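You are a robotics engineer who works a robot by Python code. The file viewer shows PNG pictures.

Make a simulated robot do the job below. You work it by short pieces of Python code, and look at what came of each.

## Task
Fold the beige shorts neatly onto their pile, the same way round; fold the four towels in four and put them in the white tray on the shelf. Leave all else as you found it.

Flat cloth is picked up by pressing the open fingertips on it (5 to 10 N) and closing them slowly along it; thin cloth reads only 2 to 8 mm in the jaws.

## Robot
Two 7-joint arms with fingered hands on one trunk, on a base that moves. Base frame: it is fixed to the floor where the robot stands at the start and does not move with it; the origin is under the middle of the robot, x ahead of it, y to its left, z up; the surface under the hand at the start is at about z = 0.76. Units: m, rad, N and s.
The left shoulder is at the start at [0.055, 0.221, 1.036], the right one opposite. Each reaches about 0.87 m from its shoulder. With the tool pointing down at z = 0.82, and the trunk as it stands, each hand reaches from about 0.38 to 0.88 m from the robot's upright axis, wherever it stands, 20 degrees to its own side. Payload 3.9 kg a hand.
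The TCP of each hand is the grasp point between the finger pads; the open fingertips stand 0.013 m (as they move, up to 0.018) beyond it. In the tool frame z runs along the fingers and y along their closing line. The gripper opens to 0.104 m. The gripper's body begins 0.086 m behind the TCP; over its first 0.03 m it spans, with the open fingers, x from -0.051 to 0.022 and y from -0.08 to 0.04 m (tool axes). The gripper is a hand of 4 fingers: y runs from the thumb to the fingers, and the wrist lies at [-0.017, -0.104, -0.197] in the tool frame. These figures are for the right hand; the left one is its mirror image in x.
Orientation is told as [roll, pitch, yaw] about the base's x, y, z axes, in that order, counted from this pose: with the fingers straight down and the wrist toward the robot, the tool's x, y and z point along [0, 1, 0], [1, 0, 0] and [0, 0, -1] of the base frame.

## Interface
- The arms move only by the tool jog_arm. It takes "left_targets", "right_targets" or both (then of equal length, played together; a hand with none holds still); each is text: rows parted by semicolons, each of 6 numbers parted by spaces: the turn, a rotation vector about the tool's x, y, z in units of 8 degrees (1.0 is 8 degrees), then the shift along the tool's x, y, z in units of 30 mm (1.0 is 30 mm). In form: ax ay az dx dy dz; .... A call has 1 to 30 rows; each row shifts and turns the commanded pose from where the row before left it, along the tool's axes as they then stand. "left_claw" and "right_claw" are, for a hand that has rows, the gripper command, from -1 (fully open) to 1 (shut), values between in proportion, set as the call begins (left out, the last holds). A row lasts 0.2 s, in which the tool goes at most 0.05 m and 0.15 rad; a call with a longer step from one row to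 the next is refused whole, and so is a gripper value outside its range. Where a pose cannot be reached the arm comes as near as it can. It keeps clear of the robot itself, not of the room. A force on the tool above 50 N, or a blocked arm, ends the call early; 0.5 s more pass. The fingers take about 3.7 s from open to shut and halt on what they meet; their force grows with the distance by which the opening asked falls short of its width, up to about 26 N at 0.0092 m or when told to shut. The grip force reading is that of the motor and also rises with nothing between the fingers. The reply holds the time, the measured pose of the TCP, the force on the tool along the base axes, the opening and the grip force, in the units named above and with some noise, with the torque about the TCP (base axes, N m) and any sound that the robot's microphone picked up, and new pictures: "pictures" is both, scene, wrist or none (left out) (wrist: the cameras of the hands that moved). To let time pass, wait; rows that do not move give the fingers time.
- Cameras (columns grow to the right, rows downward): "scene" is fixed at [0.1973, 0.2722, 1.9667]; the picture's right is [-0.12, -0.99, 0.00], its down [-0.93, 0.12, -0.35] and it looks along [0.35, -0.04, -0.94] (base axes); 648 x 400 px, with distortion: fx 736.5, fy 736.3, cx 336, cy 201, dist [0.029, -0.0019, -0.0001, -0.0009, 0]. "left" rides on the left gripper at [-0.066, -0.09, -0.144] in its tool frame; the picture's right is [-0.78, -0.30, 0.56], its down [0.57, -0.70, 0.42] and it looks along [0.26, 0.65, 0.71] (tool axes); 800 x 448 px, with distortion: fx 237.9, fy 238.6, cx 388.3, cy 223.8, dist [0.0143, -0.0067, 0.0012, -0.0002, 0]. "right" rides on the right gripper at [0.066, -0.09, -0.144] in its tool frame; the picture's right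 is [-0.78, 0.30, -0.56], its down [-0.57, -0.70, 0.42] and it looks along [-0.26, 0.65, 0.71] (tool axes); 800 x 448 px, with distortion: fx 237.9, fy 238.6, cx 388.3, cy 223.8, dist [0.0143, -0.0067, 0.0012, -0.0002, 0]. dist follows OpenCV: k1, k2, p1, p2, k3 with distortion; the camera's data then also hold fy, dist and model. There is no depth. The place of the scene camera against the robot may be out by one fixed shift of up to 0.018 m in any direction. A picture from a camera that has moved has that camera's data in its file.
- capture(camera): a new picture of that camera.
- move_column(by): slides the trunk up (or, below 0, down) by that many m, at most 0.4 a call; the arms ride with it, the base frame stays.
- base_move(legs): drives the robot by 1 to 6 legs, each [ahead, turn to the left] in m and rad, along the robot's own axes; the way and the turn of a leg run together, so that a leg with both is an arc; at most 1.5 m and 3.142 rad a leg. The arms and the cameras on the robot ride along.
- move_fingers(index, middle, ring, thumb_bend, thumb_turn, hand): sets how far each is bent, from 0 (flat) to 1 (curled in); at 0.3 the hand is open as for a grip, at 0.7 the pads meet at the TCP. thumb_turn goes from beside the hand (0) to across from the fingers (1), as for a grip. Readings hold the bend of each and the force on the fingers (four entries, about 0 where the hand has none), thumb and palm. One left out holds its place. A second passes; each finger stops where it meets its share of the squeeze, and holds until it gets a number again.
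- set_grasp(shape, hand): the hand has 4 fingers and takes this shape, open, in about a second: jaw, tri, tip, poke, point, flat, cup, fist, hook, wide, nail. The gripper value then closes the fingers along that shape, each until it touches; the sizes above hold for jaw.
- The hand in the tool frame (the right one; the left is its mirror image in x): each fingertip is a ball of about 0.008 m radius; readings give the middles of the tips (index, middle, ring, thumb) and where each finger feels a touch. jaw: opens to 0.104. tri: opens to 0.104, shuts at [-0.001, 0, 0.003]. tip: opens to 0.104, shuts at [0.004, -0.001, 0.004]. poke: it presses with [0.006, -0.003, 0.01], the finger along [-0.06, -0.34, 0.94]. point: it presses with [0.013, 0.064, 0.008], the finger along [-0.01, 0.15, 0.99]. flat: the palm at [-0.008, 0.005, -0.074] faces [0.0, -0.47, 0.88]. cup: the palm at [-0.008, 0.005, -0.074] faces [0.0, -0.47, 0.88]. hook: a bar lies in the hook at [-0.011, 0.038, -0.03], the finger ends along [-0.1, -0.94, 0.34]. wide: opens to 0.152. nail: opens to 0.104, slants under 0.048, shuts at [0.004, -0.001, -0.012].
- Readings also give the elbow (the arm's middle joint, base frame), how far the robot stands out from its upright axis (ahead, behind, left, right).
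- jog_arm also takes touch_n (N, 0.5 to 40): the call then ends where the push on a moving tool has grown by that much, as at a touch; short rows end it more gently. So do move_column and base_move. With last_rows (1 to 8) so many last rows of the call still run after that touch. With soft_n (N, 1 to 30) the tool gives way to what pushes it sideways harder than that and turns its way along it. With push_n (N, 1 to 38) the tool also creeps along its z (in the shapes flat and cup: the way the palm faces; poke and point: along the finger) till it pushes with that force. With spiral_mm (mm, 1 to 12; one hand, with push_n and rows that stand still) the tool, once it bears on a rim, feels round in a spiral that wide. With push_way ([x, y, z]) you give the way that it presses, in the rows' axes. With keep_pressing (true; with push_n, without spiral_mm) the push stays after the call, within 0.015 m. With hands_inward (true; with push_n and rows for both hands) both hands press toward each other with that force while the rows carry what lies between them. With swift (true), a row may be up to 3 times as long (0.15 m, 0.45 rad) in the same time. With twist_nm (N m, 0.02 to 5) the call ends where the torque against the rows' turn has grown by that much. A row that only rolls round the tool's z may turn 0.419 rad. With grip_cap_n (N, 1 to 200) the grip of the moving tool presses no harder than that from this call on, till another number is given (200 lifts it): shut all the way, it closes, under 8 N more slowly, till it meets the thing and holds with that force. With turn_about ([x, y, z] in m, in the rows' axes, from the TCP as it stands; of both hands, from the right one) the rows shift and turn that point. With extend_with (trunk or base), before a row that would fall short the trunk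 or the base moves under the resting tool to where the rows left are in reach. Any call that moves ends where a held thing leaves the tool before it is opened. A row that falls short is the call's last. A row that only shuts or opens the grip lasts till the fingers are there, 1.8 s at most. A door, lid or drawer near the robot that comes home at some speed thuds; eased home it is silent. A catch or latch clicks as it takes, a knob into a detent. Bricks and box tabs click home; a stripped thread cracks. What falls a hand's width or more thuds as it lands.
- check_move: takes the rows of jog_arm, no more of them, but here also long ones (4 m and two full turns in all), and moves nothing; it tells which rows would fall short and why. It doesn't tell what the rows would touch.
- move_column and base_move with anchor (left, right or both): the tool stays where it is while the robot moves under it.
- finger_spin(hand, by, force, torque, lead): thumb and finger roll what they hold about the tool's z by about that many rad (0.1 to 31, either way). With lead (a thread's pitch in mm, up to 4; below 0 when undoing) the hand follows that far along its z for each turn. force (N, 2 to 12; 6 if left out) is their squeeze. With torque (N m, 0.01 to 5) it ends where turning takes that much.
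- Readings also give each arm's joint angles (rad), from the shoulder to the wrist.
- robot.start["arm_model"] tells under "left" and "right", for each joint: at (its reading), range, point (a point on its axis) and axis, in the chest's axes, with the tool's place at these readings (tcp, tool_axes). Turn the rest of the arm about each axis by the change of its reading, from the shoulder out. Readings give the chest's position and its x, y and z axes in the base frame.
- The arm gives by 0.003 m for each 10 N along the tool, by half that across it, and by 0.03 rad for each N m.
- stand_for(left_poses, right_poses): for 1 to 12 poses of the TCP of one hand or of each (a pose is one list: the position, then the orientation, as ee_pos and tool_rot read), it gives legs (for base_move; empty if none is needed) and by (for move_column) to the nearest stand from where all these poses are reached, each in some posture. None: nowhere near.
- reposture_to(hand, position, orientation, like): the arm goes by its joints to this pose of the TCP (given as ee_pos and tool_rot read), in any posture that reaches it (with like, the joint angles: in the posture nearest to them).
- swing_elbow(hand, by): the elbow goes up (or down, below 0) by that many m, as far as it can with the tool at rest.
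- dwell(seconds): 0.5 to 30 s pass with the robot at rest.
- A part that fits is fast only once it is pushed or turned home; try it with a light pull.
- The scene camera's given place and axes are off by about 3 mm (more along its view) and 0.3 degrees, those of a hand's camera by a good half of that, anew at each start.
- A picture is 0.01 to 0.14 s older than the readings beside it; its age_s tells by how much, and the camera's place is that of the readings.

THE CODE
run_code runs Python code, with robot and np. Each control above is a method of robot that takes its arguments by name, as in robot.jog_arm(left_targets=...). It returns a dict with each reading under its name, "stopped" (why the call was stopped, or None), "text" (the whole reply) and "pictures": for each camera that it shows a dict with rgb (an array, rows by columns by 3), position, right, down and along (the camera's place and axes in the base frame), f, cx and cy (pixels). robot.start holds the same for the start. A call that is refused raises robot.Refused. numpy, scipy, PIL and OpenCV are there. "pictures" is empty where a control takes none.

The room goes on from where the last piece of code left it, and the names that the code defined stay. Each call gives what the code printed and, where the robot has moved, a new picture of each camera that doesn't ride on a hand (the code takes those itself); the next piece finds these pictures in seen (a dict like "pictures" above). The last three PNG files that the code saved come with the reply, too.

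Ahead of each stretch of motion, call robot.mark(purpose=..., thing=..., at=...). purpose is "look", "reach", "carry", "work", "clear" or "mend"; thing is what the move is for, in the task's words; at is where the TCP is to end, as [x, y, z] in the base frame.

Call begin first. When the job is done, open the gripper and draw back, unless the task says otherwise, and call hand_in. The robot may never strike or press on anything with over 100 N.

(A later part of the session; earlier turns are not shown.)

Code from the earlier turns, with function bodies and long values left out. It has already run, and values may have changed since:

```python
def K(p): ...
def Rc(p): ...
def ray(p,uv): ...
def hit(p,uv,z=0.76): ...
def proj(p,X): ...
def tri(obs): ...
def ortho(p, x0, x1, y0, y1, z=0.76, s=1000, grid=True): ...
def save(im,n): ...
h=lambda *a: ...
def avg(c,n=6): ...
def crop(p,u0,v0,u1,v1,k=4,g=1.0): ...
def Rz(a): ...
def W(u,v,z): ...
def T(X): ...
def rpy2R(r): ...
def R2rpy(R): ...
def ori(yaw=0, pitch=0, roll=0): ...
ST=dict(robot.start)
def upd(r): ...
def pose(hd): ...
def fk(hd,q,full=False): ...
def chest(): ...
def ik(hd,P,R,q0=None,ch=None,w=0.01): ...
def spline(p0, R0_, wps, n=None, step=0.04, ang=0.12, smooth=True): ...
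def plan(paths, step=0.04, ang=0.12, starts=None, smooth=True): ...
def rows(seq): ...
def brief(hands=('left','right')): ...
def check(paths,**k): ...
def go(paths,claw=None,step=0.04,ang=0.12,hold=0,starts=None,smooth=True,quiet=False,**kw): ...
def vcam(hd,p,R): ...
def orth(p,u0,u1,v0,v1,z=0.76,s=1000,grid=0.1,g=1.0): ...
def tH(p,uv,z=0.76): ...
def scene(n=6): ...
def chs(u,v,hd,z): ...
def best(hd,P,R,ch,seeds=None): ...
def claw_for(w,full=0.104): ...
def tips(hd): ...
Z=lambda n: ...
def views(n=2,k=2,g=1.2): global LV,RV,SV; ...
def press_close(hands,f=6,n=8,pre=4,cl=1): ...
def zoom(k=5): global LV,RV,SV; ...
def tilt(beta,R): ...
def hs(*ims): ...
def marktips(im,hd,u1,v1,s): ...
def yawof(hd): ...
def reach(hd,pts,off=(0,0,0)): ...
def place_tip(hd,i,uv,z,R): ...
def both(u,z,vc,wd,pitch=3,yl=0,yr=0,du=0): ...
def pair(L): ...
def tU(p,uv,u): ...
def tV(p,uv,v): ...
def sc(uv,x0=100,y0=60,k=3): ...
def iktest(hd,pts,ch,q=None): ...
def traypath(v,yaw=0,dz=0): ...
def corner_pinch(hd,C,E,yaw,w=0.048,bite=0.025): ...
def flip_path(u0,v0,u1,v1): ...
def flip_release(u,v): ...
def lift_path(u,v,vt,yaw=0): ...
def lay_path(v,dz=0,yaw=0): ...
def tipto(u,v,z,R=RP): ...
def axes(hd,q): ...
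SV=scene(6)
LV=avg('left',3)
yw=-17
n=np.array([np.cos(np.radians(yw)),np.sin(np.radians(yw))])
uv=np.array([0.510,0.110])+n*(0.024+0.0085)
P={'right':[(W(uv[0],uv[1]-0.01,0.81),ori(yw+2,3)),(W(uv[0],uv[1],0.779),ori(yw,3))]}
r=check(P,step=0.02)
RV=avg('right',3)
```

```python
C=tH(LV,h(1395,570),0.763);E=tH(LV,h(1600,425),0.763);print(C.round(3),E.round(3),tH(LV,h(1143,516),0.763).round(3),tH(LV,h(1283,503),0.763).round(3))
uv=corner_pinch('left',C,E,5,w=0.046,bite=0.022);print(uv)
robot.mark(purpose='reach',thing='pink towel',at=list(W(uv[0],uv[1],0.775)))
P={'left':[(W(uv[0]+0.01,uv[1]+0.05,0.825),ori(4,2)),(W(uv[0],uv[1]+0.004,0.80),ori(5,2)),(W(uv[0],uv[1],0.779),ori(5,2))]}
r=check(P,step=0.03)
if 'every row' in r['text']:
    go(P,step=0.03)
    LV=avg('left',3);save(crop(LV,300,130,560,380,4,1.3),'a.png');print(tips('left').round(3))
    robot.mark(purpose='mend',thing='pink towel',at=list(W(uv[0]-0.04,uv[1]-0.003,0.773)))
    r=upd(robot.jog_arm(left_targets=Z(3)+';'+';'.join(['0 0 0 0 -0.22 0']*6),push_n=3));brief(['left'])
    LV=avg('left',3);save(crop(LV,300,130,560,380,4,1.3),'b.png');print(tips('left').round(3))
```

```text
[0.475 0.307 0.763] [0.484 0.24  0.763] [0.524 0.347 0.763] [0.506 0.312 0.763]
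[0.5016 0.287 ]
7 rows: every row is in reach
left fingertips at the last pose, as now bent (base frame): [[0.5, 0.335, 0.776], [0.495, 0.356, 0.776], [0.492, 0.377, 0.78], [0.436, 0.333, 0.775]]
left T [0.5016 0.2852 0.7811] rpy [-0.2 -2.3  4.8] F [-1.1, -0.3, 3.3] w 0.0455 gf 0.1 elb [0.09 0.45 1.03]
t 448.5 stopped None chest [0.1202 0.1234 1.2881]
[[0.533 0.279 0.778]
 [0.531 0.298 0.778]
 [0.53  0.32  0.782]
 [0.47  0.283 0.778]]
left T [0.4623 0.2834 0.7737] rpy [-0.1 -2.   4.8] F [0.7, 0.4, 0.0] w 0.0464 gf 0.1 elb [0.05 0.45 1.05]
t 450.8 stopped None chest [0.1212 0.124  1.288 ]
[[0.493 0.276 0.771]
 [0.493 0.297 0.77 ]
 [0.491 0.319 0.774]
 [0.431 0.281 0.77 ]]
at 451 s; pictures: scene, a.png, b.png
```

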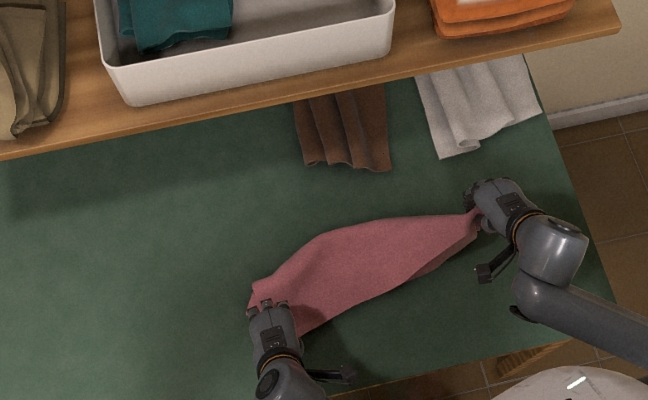

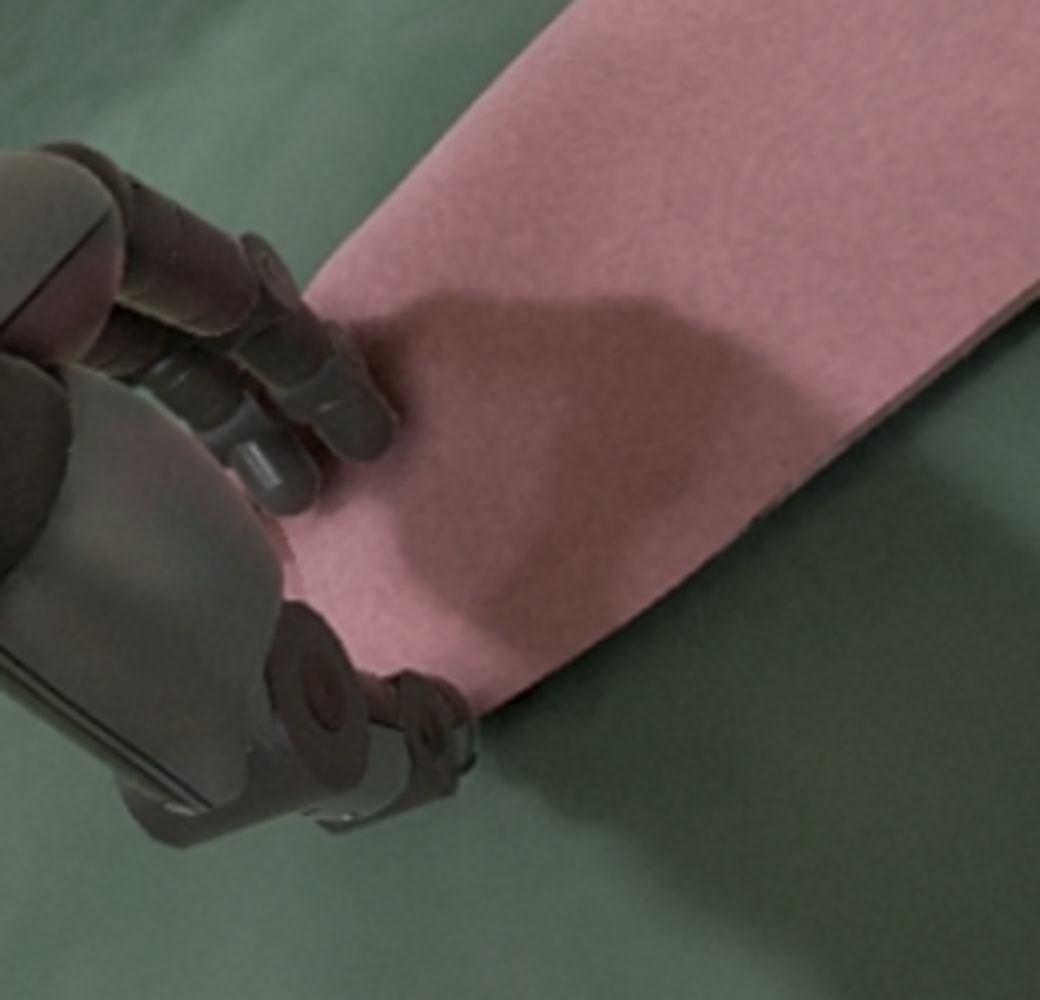

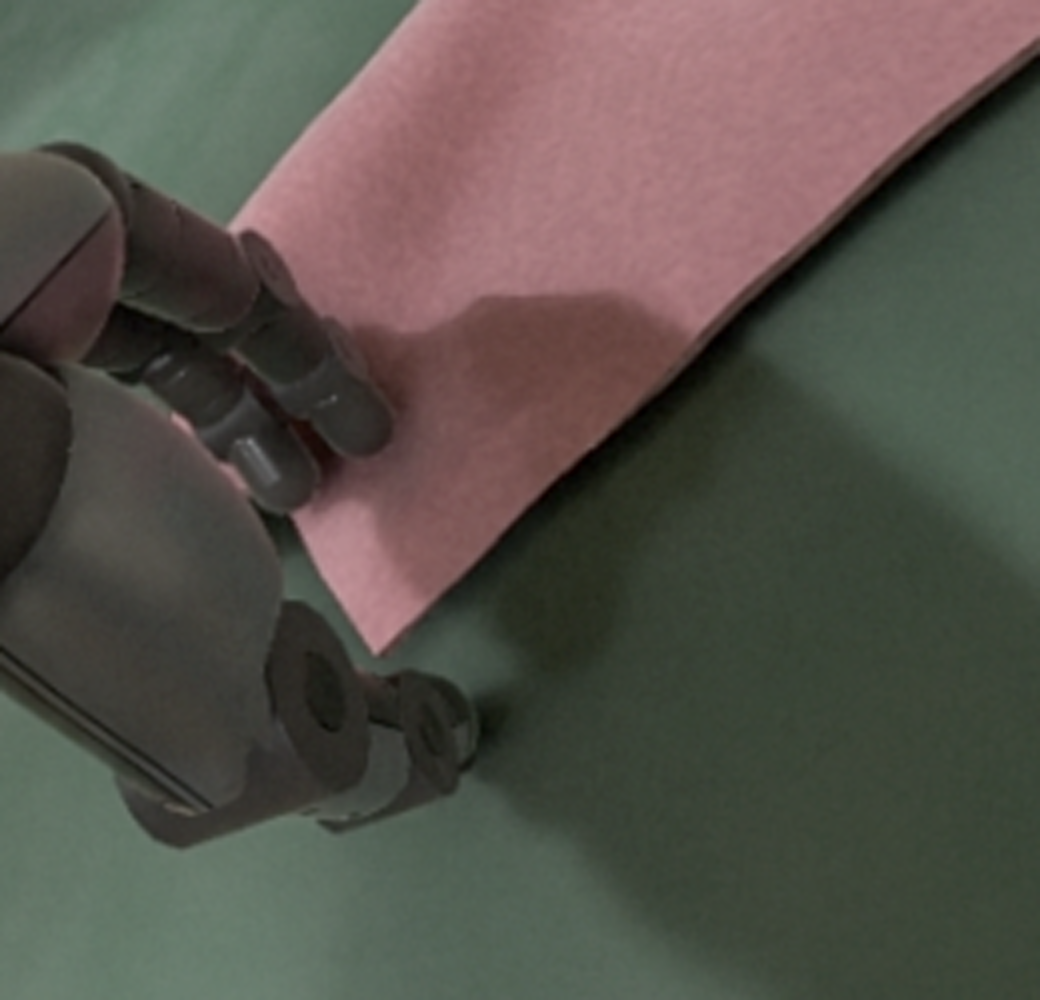

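```python
for p in [(380,655),(480,560),(600,440),(720,325),(1000,75),(295,520)]:
    print(p,tH(LV,sc(p,300,130,4),0.764).round(3))
SV=scene(4);save(orth(SV,0.40,0.70,0.05,0.42,0.765,2500,0.05,1.3),'c.png')
```

```text
(380, 655) [0.45  0.291 0.764]
(480, 560) [0.458 0.266 0.764]
(600, 440) [0.468 0.236 0.764]
(720, 325) [0.476 0.208 0.764]
(1000, 75) [0.492 0.149 0.764]
(295, 520) [0.488 0.303 0.764]
at 451 s; pictures: c.png
```

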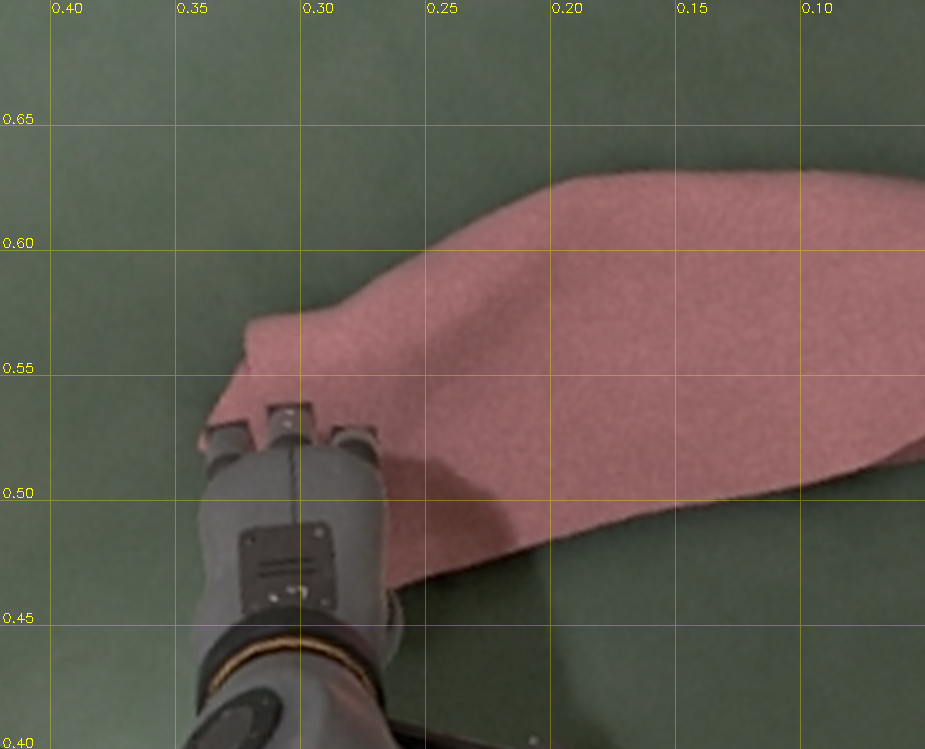

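```python
robot.mark(purpose='reach',thing='pink towel',at=list(W(0.469,0.274,0.773)))
go({'left':[(W(0.464,0.281,0.782),ori(7,3)),(W(0.469,0.274,0.779),ori(11,4))]},step=0.008,quiet=True)
press_close(['left'],f=6,n=6,pre=4)
LV=avg('left',3);save(crop(LV,300,130,560,380,4,1.3),'a.png')
robot.mark(purpose='mend',thing='pink towel',at=list(W(0.50,0.275,0.85)))
go({'left':[(W(0.472,0.274,0.80),ori(10,3)),(W(0.50,0.275,0.85),ori(5,0))]},step=0.02)
views(2,2,1.2)
```

```text
left T [0.47   0.274  0.7716] rpy [ 0.3 -4.3 11.2] F [-0.9, 0.8, 5.3] w 0.0464 gf 0.0 elb [0.05 0.41 1.04]
t 452.9 stopped None chest [0.1207 0.1239 1.2882]
left T [0.4714 0.2737 0.7712] rpy [ 0.1 -4.5 11.2] F [1.1, 0.6, 6.1] w 0.0 gf 26.1 elb [0.05 0.41 1.04]
t 456.7 stopped None chest [0.121  0.1238 1.2881]
left [[0.478, 0.268, 0.767], [0.474, 0.285, 0.768], [0.467, 0.302, 0.77], [0.461, 0.272, 0.767]]
left T [0.4982 0.2751 0.8471] rpy [-0.1  0.4  4.9] F [0.0, 0.3, -0.5] w 0.0 gf 26.0 elb [0.08 0.43 1.03]
t 458.3 stopped None chest [0.1211 0.1239 1.288 ]
at 459 s; pictures: scene, a.png, b.png
```

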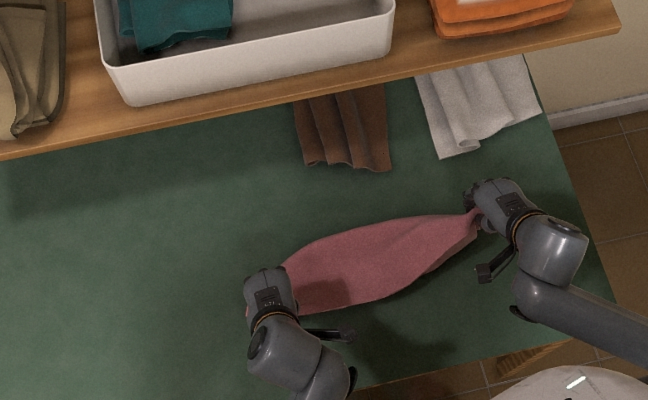

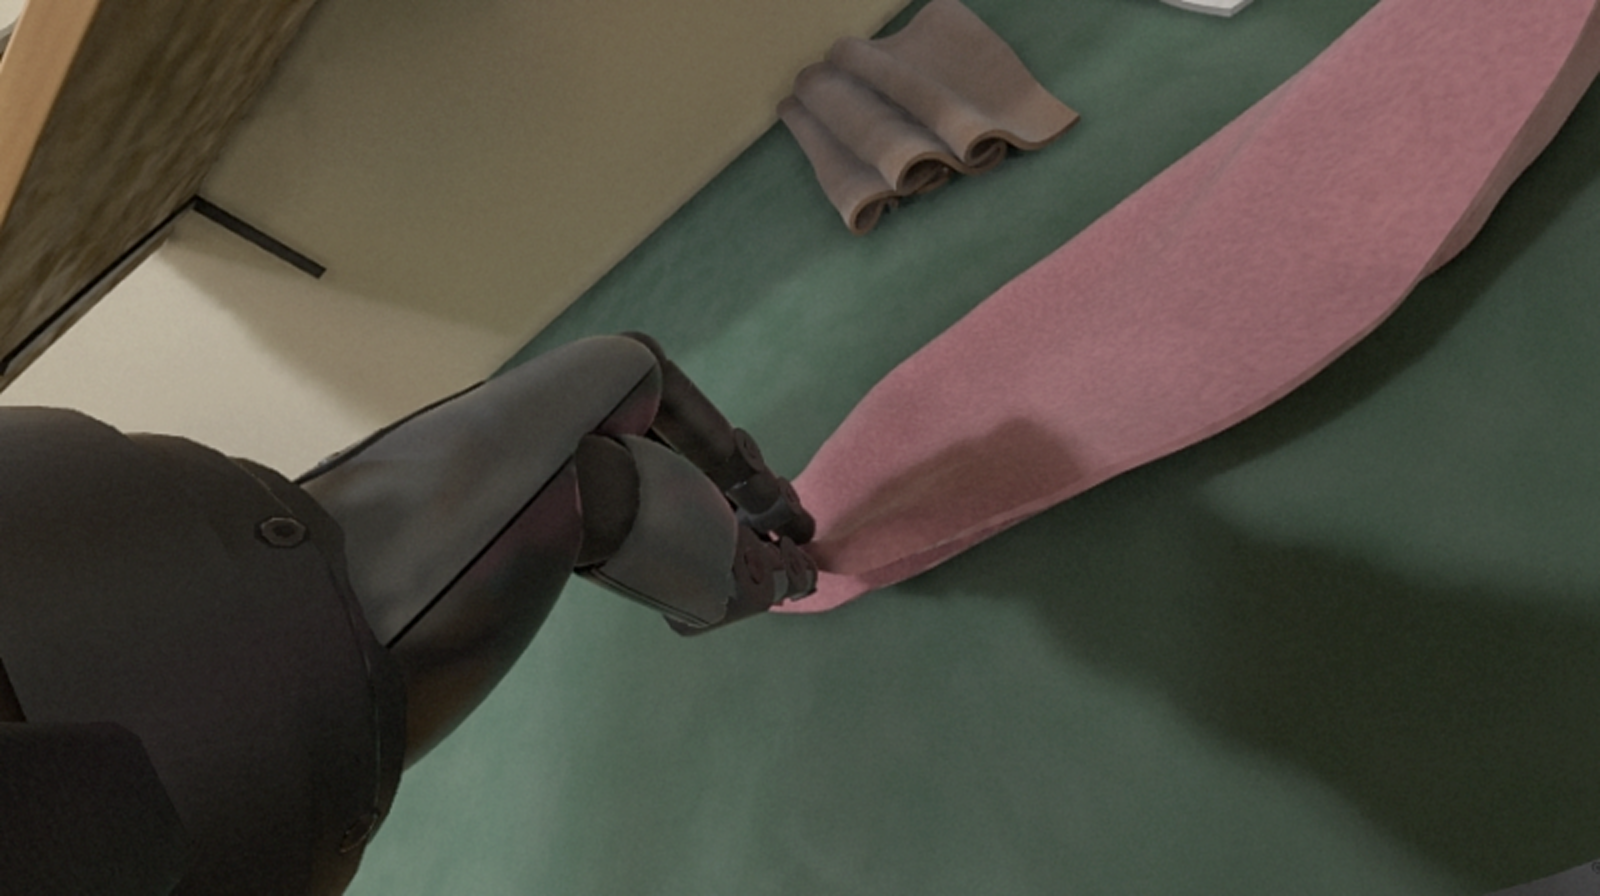

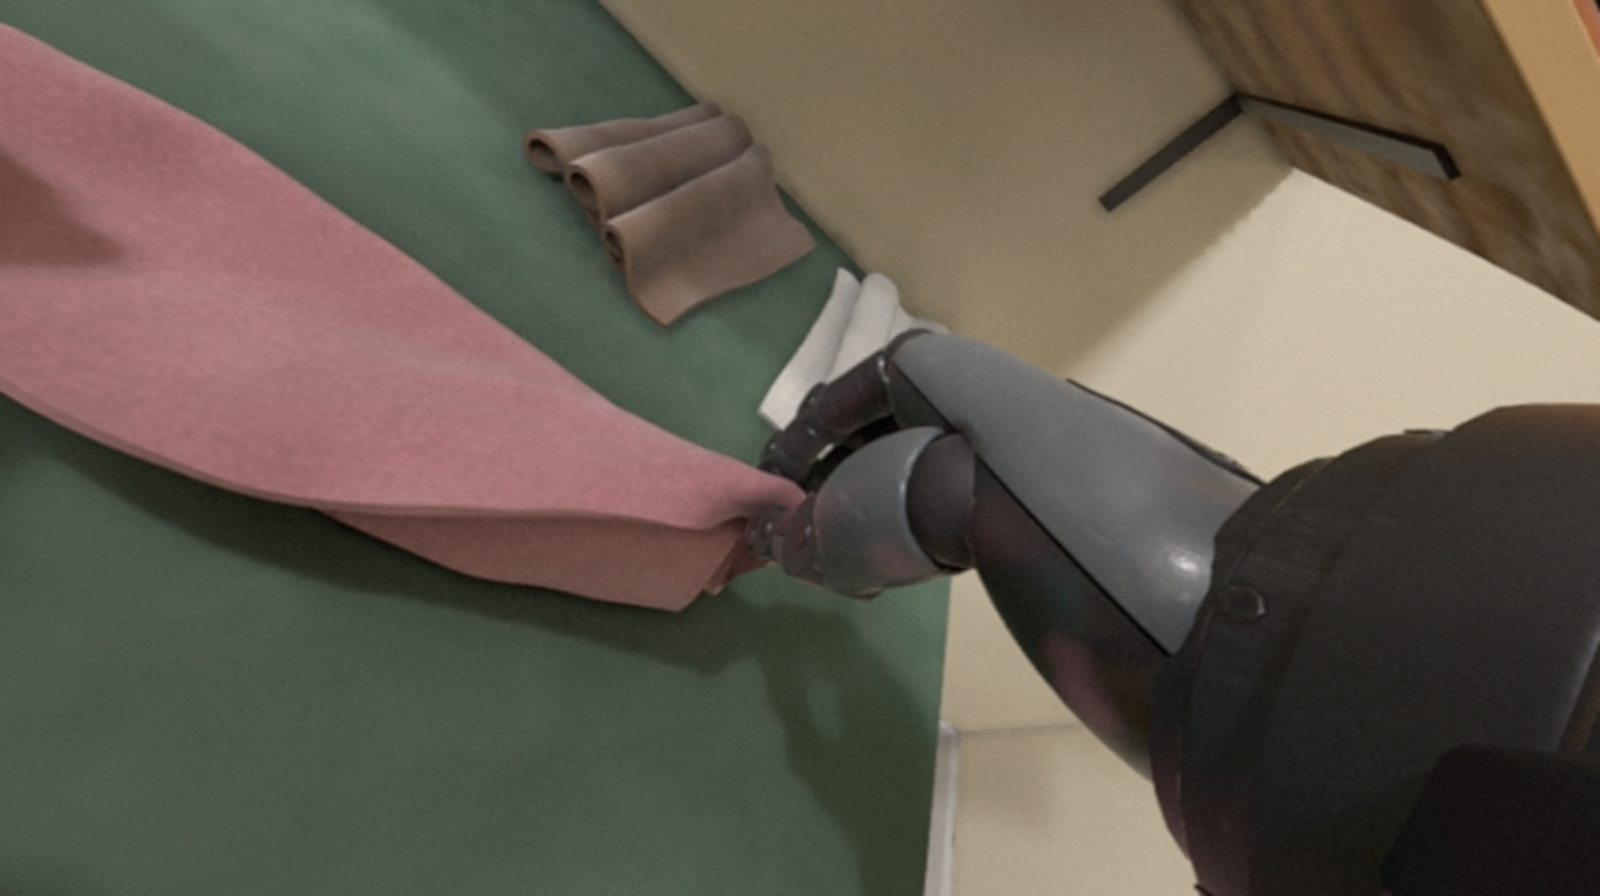

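```python
robot.mark(purpose='mend',thing='pink towel',at=list(W(0.495,-0.06,0.79)))
P={'right':[(W(0.575,-0.06,0.855),ori(5,3)),(W(0.56,-0.06,0.825),ori(3,3)),(W(0.525,-0.06,0.80),ori(0,3)),(W(0.495,-0.06,0.79),ori(0,3))],
   'left':[(W(0.53,0.285,0.87),ori(3,0)),(W(0.52,0.285,0.86),ori(3,0)),(W(0.505,0.285,0.845),ori(3,0)),(W(0.495,0.285,0.835),ori(3,0))]}
r=check(P,step=0.02)
if 'every row' in r['text']:
    go(P,step=0.02)
    RV=avg('right',2);save(crop(RV,0,0,800,448,2,1.3),'a.png')
    go({'right':[(W(0.492,-0.06,0.794),ori(0,3))]},step=0.001,claw={'right':claw_for(0.046)},quiet=True)
    go({'right':[(W(0.492,-0.075,0.822),ori(0,3))]},step=0.015)
    RV=avg('right',3);save(crop(RV,200,100,560,400,3,1.3),'b.png')
    SV=scene(3);save(orth(SV,0.40,0.75,-0.18,0.40,0.765,1800,0.05,1.3),'c.png')
```

```text
9 rows: every row is in reach
left fingertips at the last pose, as now bent (base frame): [[0.467, 0.331, 0.829], [0.462, 0.348, 0.83], [0.458, 0.366, 0.833], [0.45, 0.335, 0.83]]
right fingertips at the last pose, as now bent (base frame): [[0.521, 0.005, 0.788], [0.52, -0.015, 0.787], [0.518, -0.035, 0.791], [0.504, -0.005, 0.79]]
right T [ 0.4947 -0.06    0.7903] rpy [-0.1 -3.   0.1] F [1.0, 0.3, 0.2] w 0.009 gf 26.0 elb [ 0.11 -0.27  1.07]
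left T [0.4958 0.2855 0.8345] rpy [ 0.2 -0.2  3. ] F [-0.1, 0.3, -0.9] w 0.0 gf 26.1 elb [0.08 0.45 1.04]
t 461.4 stopped None chest [0.121  0.124  1.2884]
right T [ 0.4926 -0.0744  0.8223] rpy [ 0.  -2.8  0.1] F [0.6, -0.3, 0.0] w 0.0458 gf 0.0 elb [ 0.11 -0.29  1.09]
t 465.0 stopped None chest [0.1213 0.1239 1.2884]
at 466 s; pictures: scene, a.png, b.png, c.png
```

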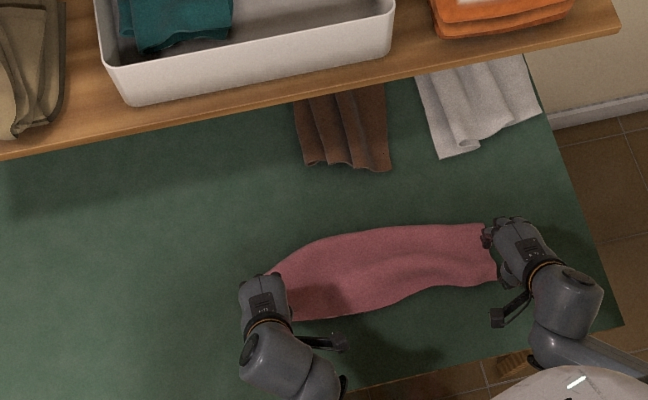

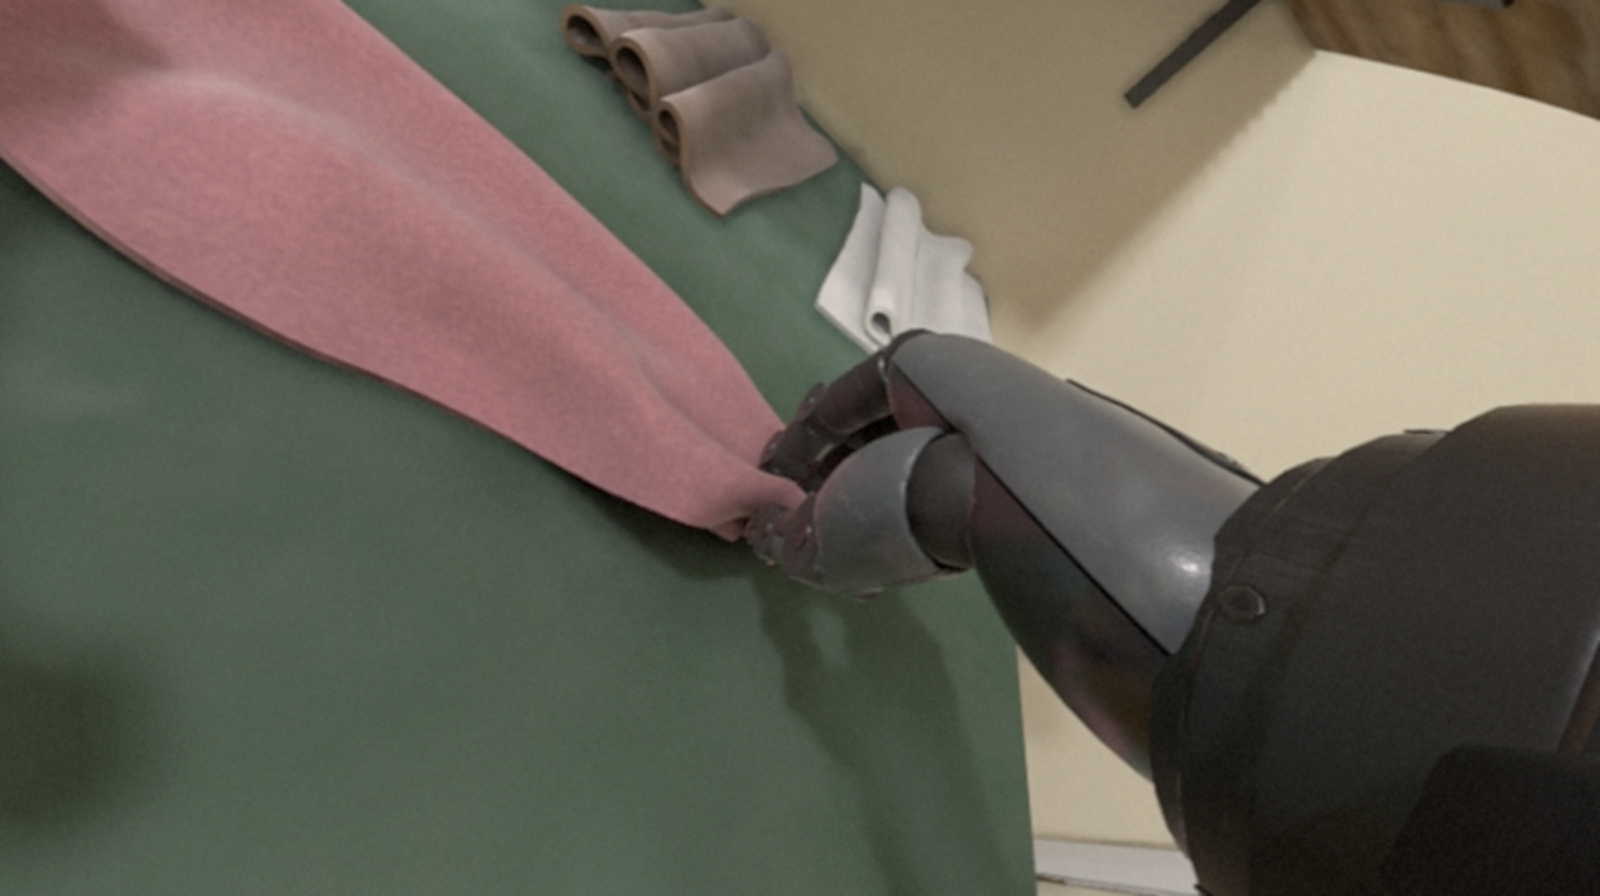

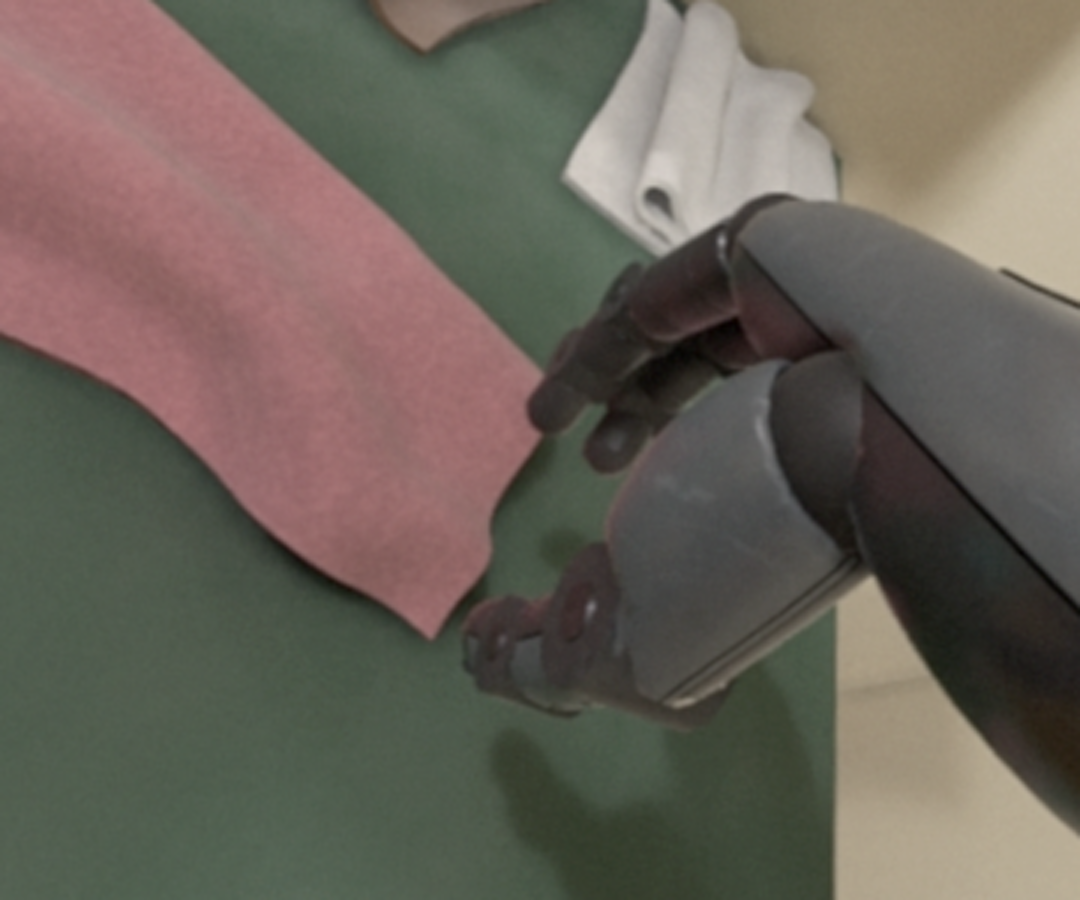

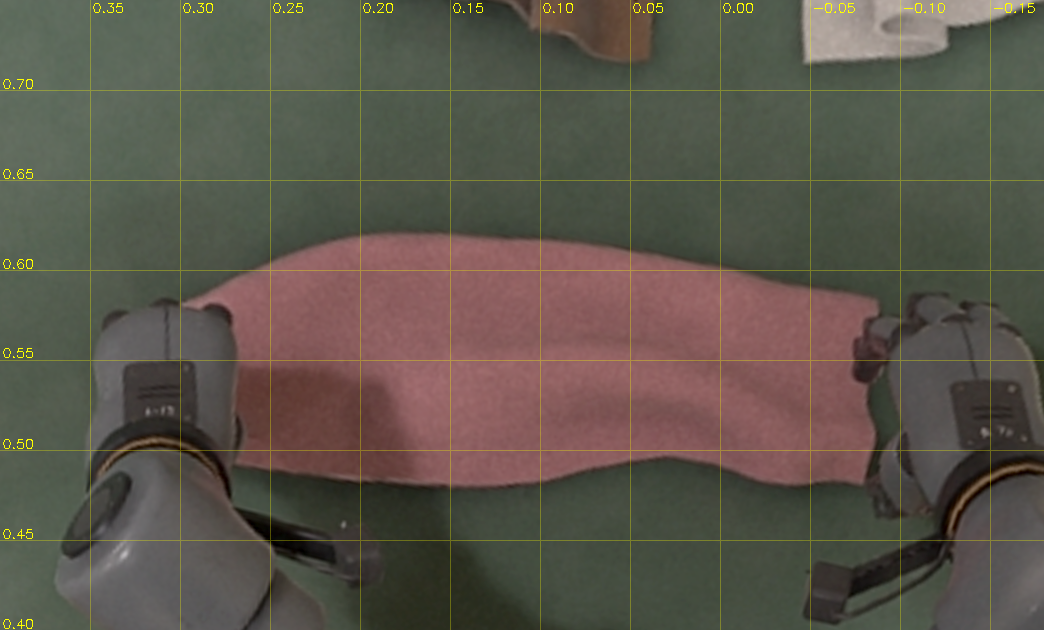

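```python
C=tH(RV,sc((432,640),200,100,3),0.766);E=tH(RV,sc((330,575),200,100,3),0.772);print(C.round(3),E.round(3))
u,v=C[0]+0.015,C[1]+0.028
robot.mark(purpose='mend',thing='pink towel',at=list(W(u-0.05,v,0.773)))
go({'right':[(W(u,v-0.004,0.80),ori(0,1)),(W(u,v,0.784),ori(0,1))]},step=0.015)
RV=avg('right',2);save(crop(RV,240,130,500,380,4,1.3),'a.png');print(tips('right').round(3))
r=upd(robot.jog_arm(right_targets=Z(3)+';'+';'.join(['0 0 0 0 -0.22 0']*7),push_n=3));brief(['right'])
RV=avg('right',3);save(crop(RV,240,130,500,380,4,1.3),'b.png');print(tips('right').round(3))
SV=scene(3);save(orth(SV,0.40,0.75,-0.18,0.40,0.765,1800,0.05,1.3),'c.png')
```

```text
[ 0.473 -0.076  0.766] [ 0.472 -0.041  0.772]
right T [ 0.4882 -0.0478  0.7838] rpy [ 0.1 -1.3 -0.4] F [0.6, -1.1, 0.7] w 0.0458 gf 0.0 elb [ 0.11 -0.27  1.07]
t 467.3 stopped None chest [0.121  0.124  1.2888]
[[ 0.519 -0.038  0.781]
 [ 0.519 -0.059  0.781]
 [ 0.519 -0.079  0.784]
 [ 0.457 -0.048  0.779]]
right T [ 0.4422 -0.0481  0.7769] rpy [ 0.2 -1.3 -0.4] F [1.3, -0.4, 0.3] w 0.0458 gf 0.1 elb [ 0.07 -0.26  1.08]
t 470.6 stopped None chest [0.121  0.1238 1.2888]
[[ 0.473 -0.039  0.774]
 [ 0.473 -0.06   0.774]
 [ 0.473 -0.08   0.777]
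 [ 0.411 -0.048  0.772]]
at 471 s; pictures: scene, a.png, b.png, c.png
```

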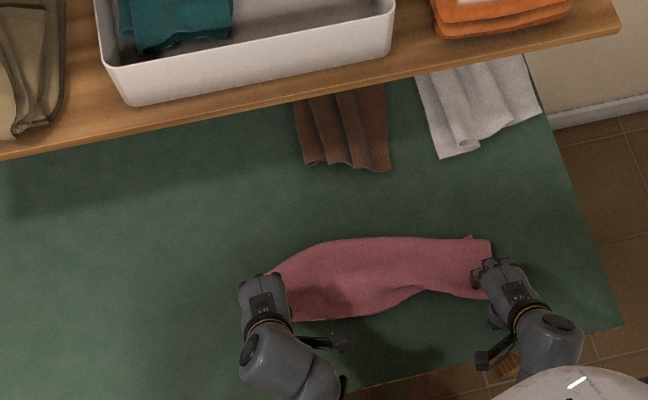

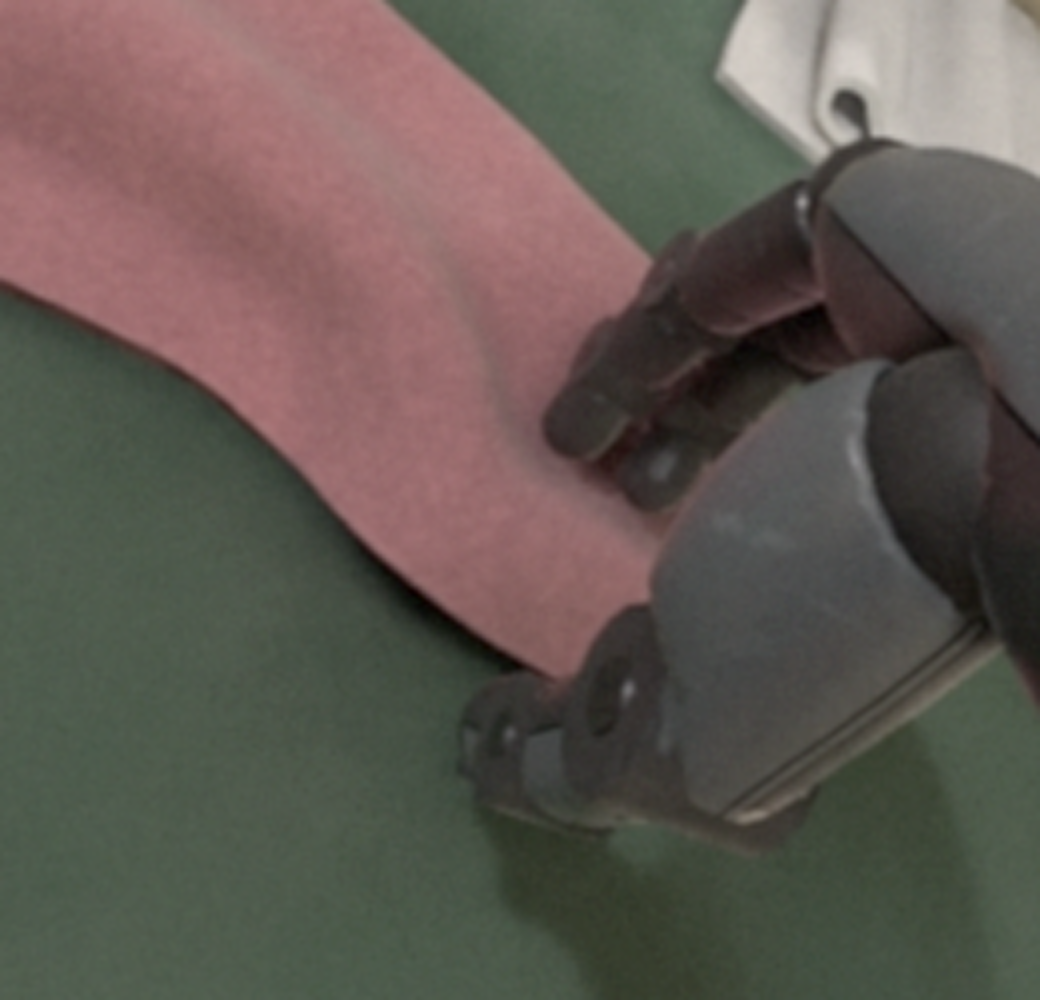

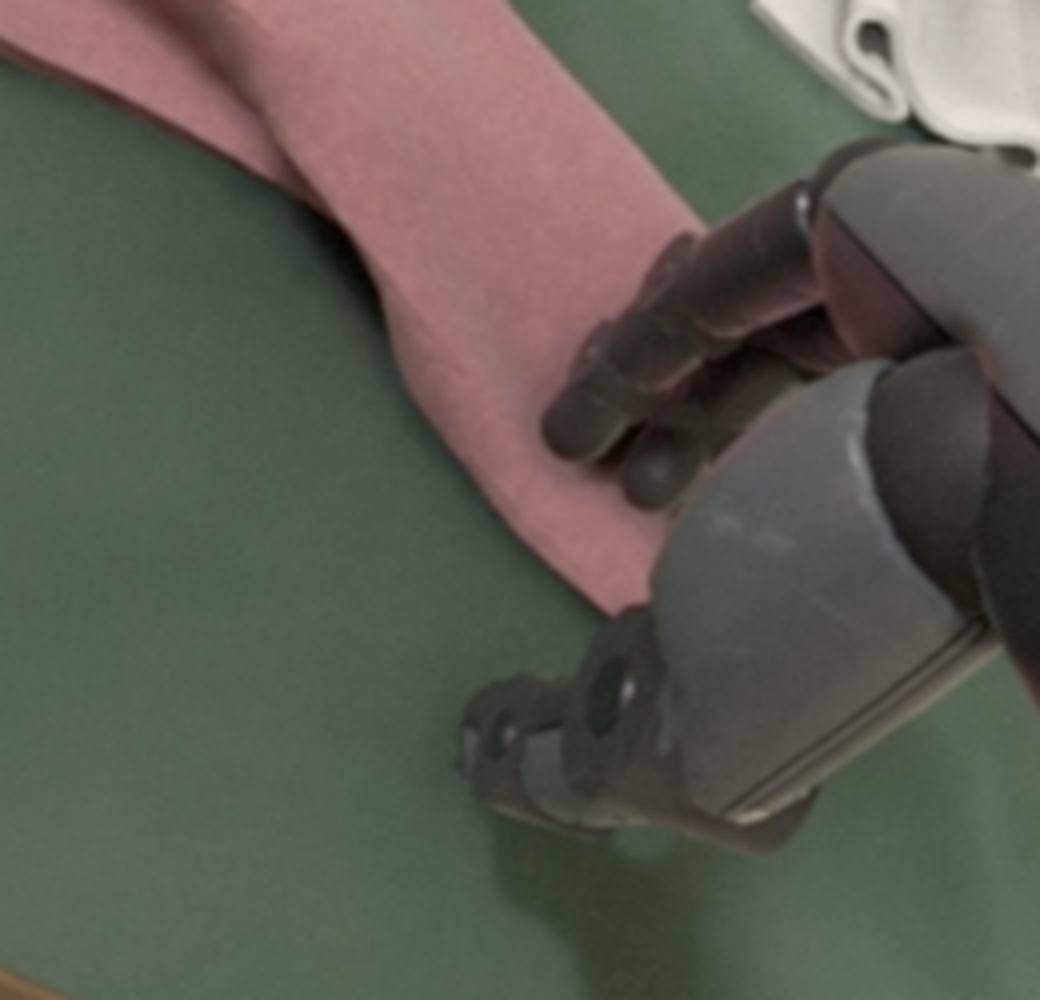

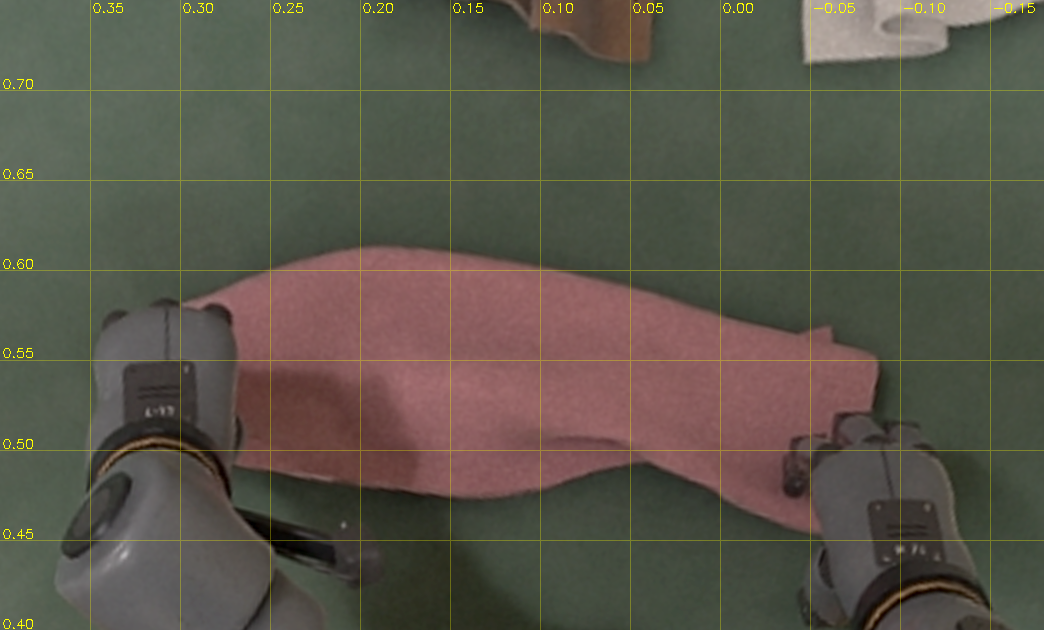

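```python
robot.mark(purpose='reach',thing='pink towel',at=list(W(0.455,-0.10,0.825)))
P={'right':[(W(0.445,-0.055,0.80),ori(5,1)),(W(0.455,-0.105,0.825),ori(35,2))]}
r=check(P,step=0.02)
if 'every row' in r['text']:
    go(P,step=0.02)
    RV=avg('right',4);save(crop(RV,100,40,500,400,3,1.3),'b.png')
    SV=scene(3);save(orth(SV,0.38,0.70,-0.18,0.20,0.765,2500,0.05,1.3),'c.png')
```

```text
6 rows: every row is in reach
right fingertips at the last pose, as now bent (base frame): [[0.48, -0.027, 0.822], [0.494, -0.043, 0.822], [0.508, -0.058, 0.825], [0.44, -0.076, 0.821]]
right T [ 0.4561 -0.1044  0.8245] rpy [ 0.3 -1.8 35.1] F [0.7, -0.8, 0.1] w 0.0461 gf 0.0 elb [ 0.15 -0.37  1.21]
t 472.3 stopped None chest [0.1214 0.1235 1.2888]
at 474 s; pictures: scene, b.png, c.png
```

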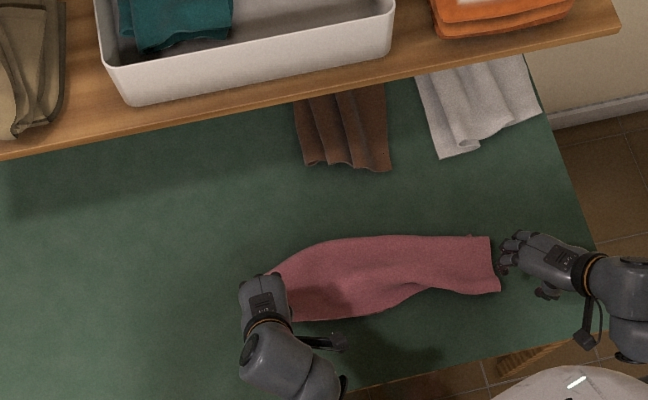

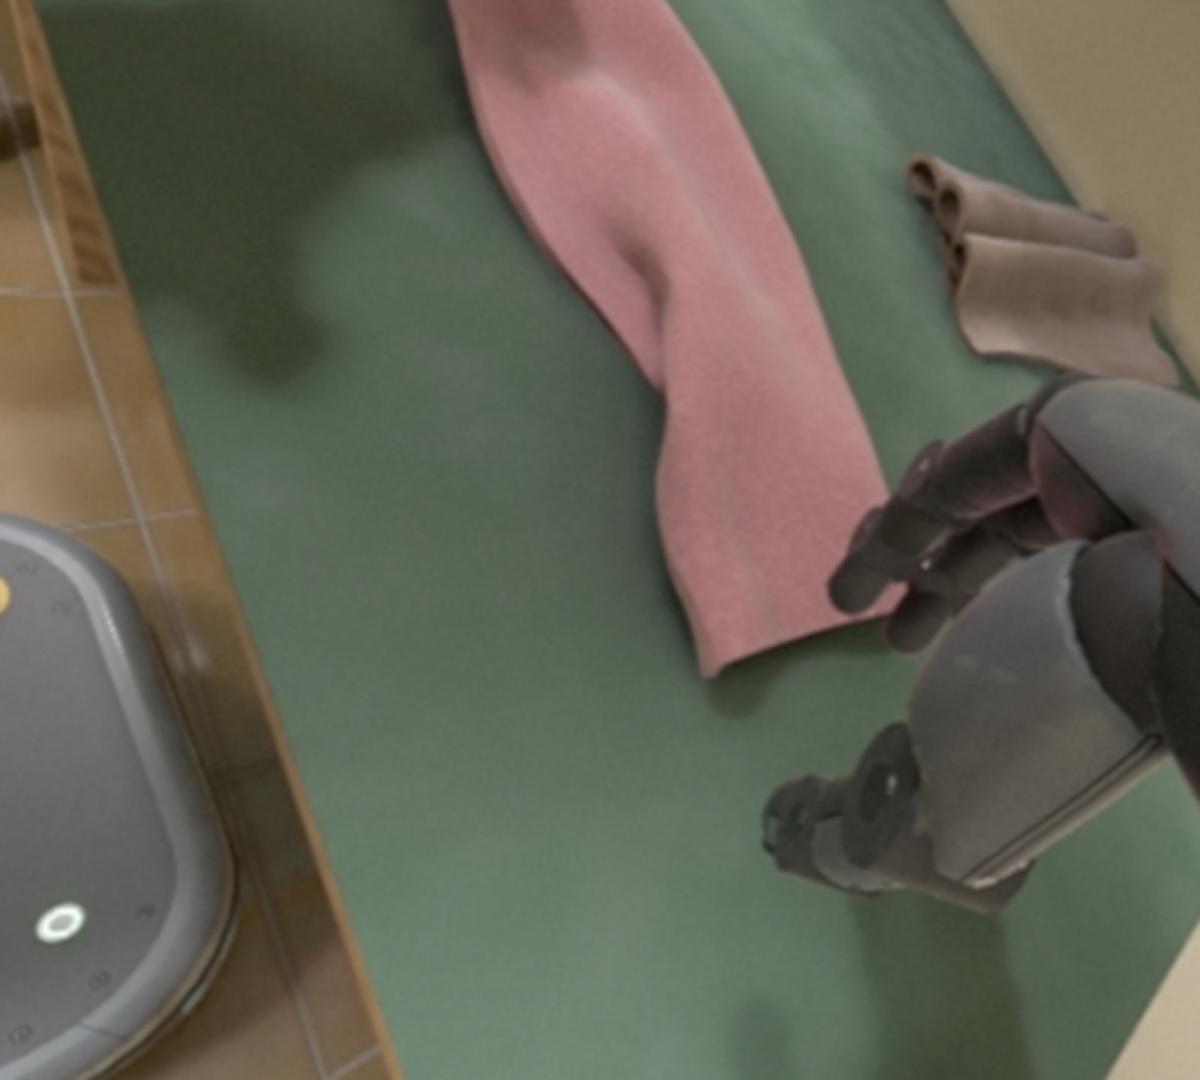

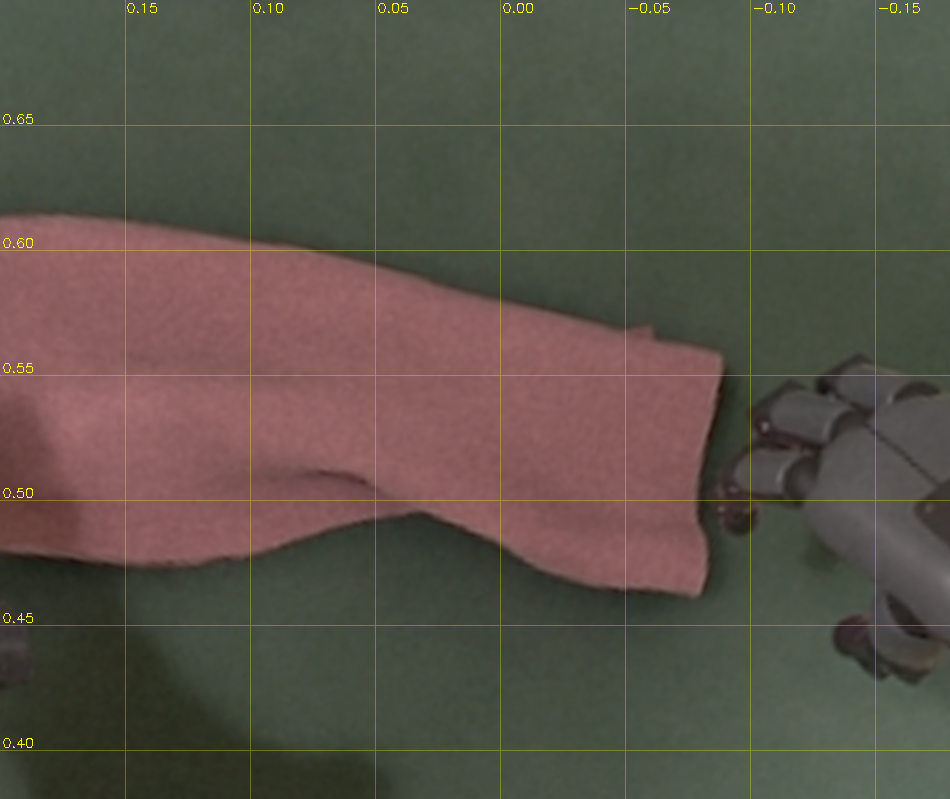

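```python
for yw,pt,v in [(0,30,0.10),(-10,30,0.10),(-20,30,0.12)]:
    P={'left':[(W(0.53,0.24,0.97),ori(0,5)),(W(0.57,0.17,1.12),ori(yw*0.6,pt*0.6)),(W(0.60,v,1.27),ori(yw,pt))]}
    r=check(P,step=0.035)
print(ST['joints'] if 'joints' in ST else [k for k in ST])
```

```text
14 rows: every row is in reach
left fingertips at the last pose, as now bent (base frame): [[0.592, 0.16, 1.269], [0.589, 0.178, 1.269], [0.583, 0.195, 1.271], [0.577, 0.165, 1.262]]
14 rows: every row is in reach
left fingertips at the last pose, as now bent (base frame): [[0.591, 0.159, 1.269], [0.591, 0.177, 1.269], [0.589, 0.195, 1.271], [0.577, 0.167, 1.262]]
14 rows: every row is in reach
left fingertips at the last pose, as now bent (base frame): [[0.587, 0.178, 1.269], [0.59, 0.196, 1.269], [0.592, 0.214, 1.271], [0.575, 0.188, 1.262]]
['stopped', 'text', 'time', 'left_ee_pos', 'left_tool_rot', 'left_wrist_force', 'left_wrist_torque', 'left_gripper_width', 'left_gripper_force', 'left_shape', 'left_bend', 'left_finger forces', 'left_fingertips', 'left_joint angles', 'left_elbow', 'right_ee_pos', 'right_tool_rot', 'right_wrist_force', 'right_wrist_torque', 'right_gripper_width', 'right_gripper_force', 'right_shape', 'right_bend', 'right_finger forces', 'right_fingertips', 'right_joint angles', 'right_elbow', 'trunk travel left (down, up)', 'robot x, y, heading', 'stands out', 'chest position', 'chest axes', 'pictures', 'arm_model', "left joints allow a turn about the tool's z of", "right joints allow a turn about the tool's z of", 'left_mean force', 'right_mean force', 'left_touch', 'right_touch', 'stopped in row 3 (left hand)']
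at 476 s; pictures: scene
```

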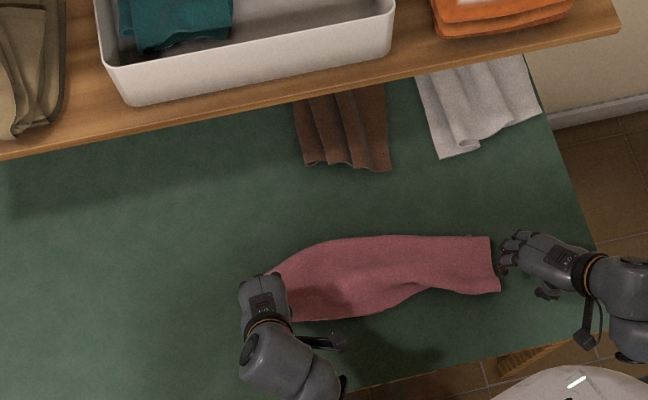

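```python
robot.mark(purpose='mend',thing='pink towel',at=list(W(0.60,0.12,1.26)))
P={'left':[(W(0.53,0.25,0.97),ori(0,5)),(W(0.57,0.18,1.12),ori(0,17)),(W(0.60,0.12,1.26),ori(0,28))]}
go(P,step=0.032,hold=3)
views(2,2,1.2);save(crop(SV,180,20,530,300,3,1.2),'c.png')
```

```text
left T [0.6002 0.1223 1.2603] rpy [ -0.3 -27.8   0.2] F [-0.3, 0.4, -1.2] w 0.0 gf 26.2 elb [0.4  0.3  1.08]
t 479.2 stopped None chest [0.1212 0.1239 1.2888]
at 480 s; pictures: scene, a.png, b.png, c.png
```

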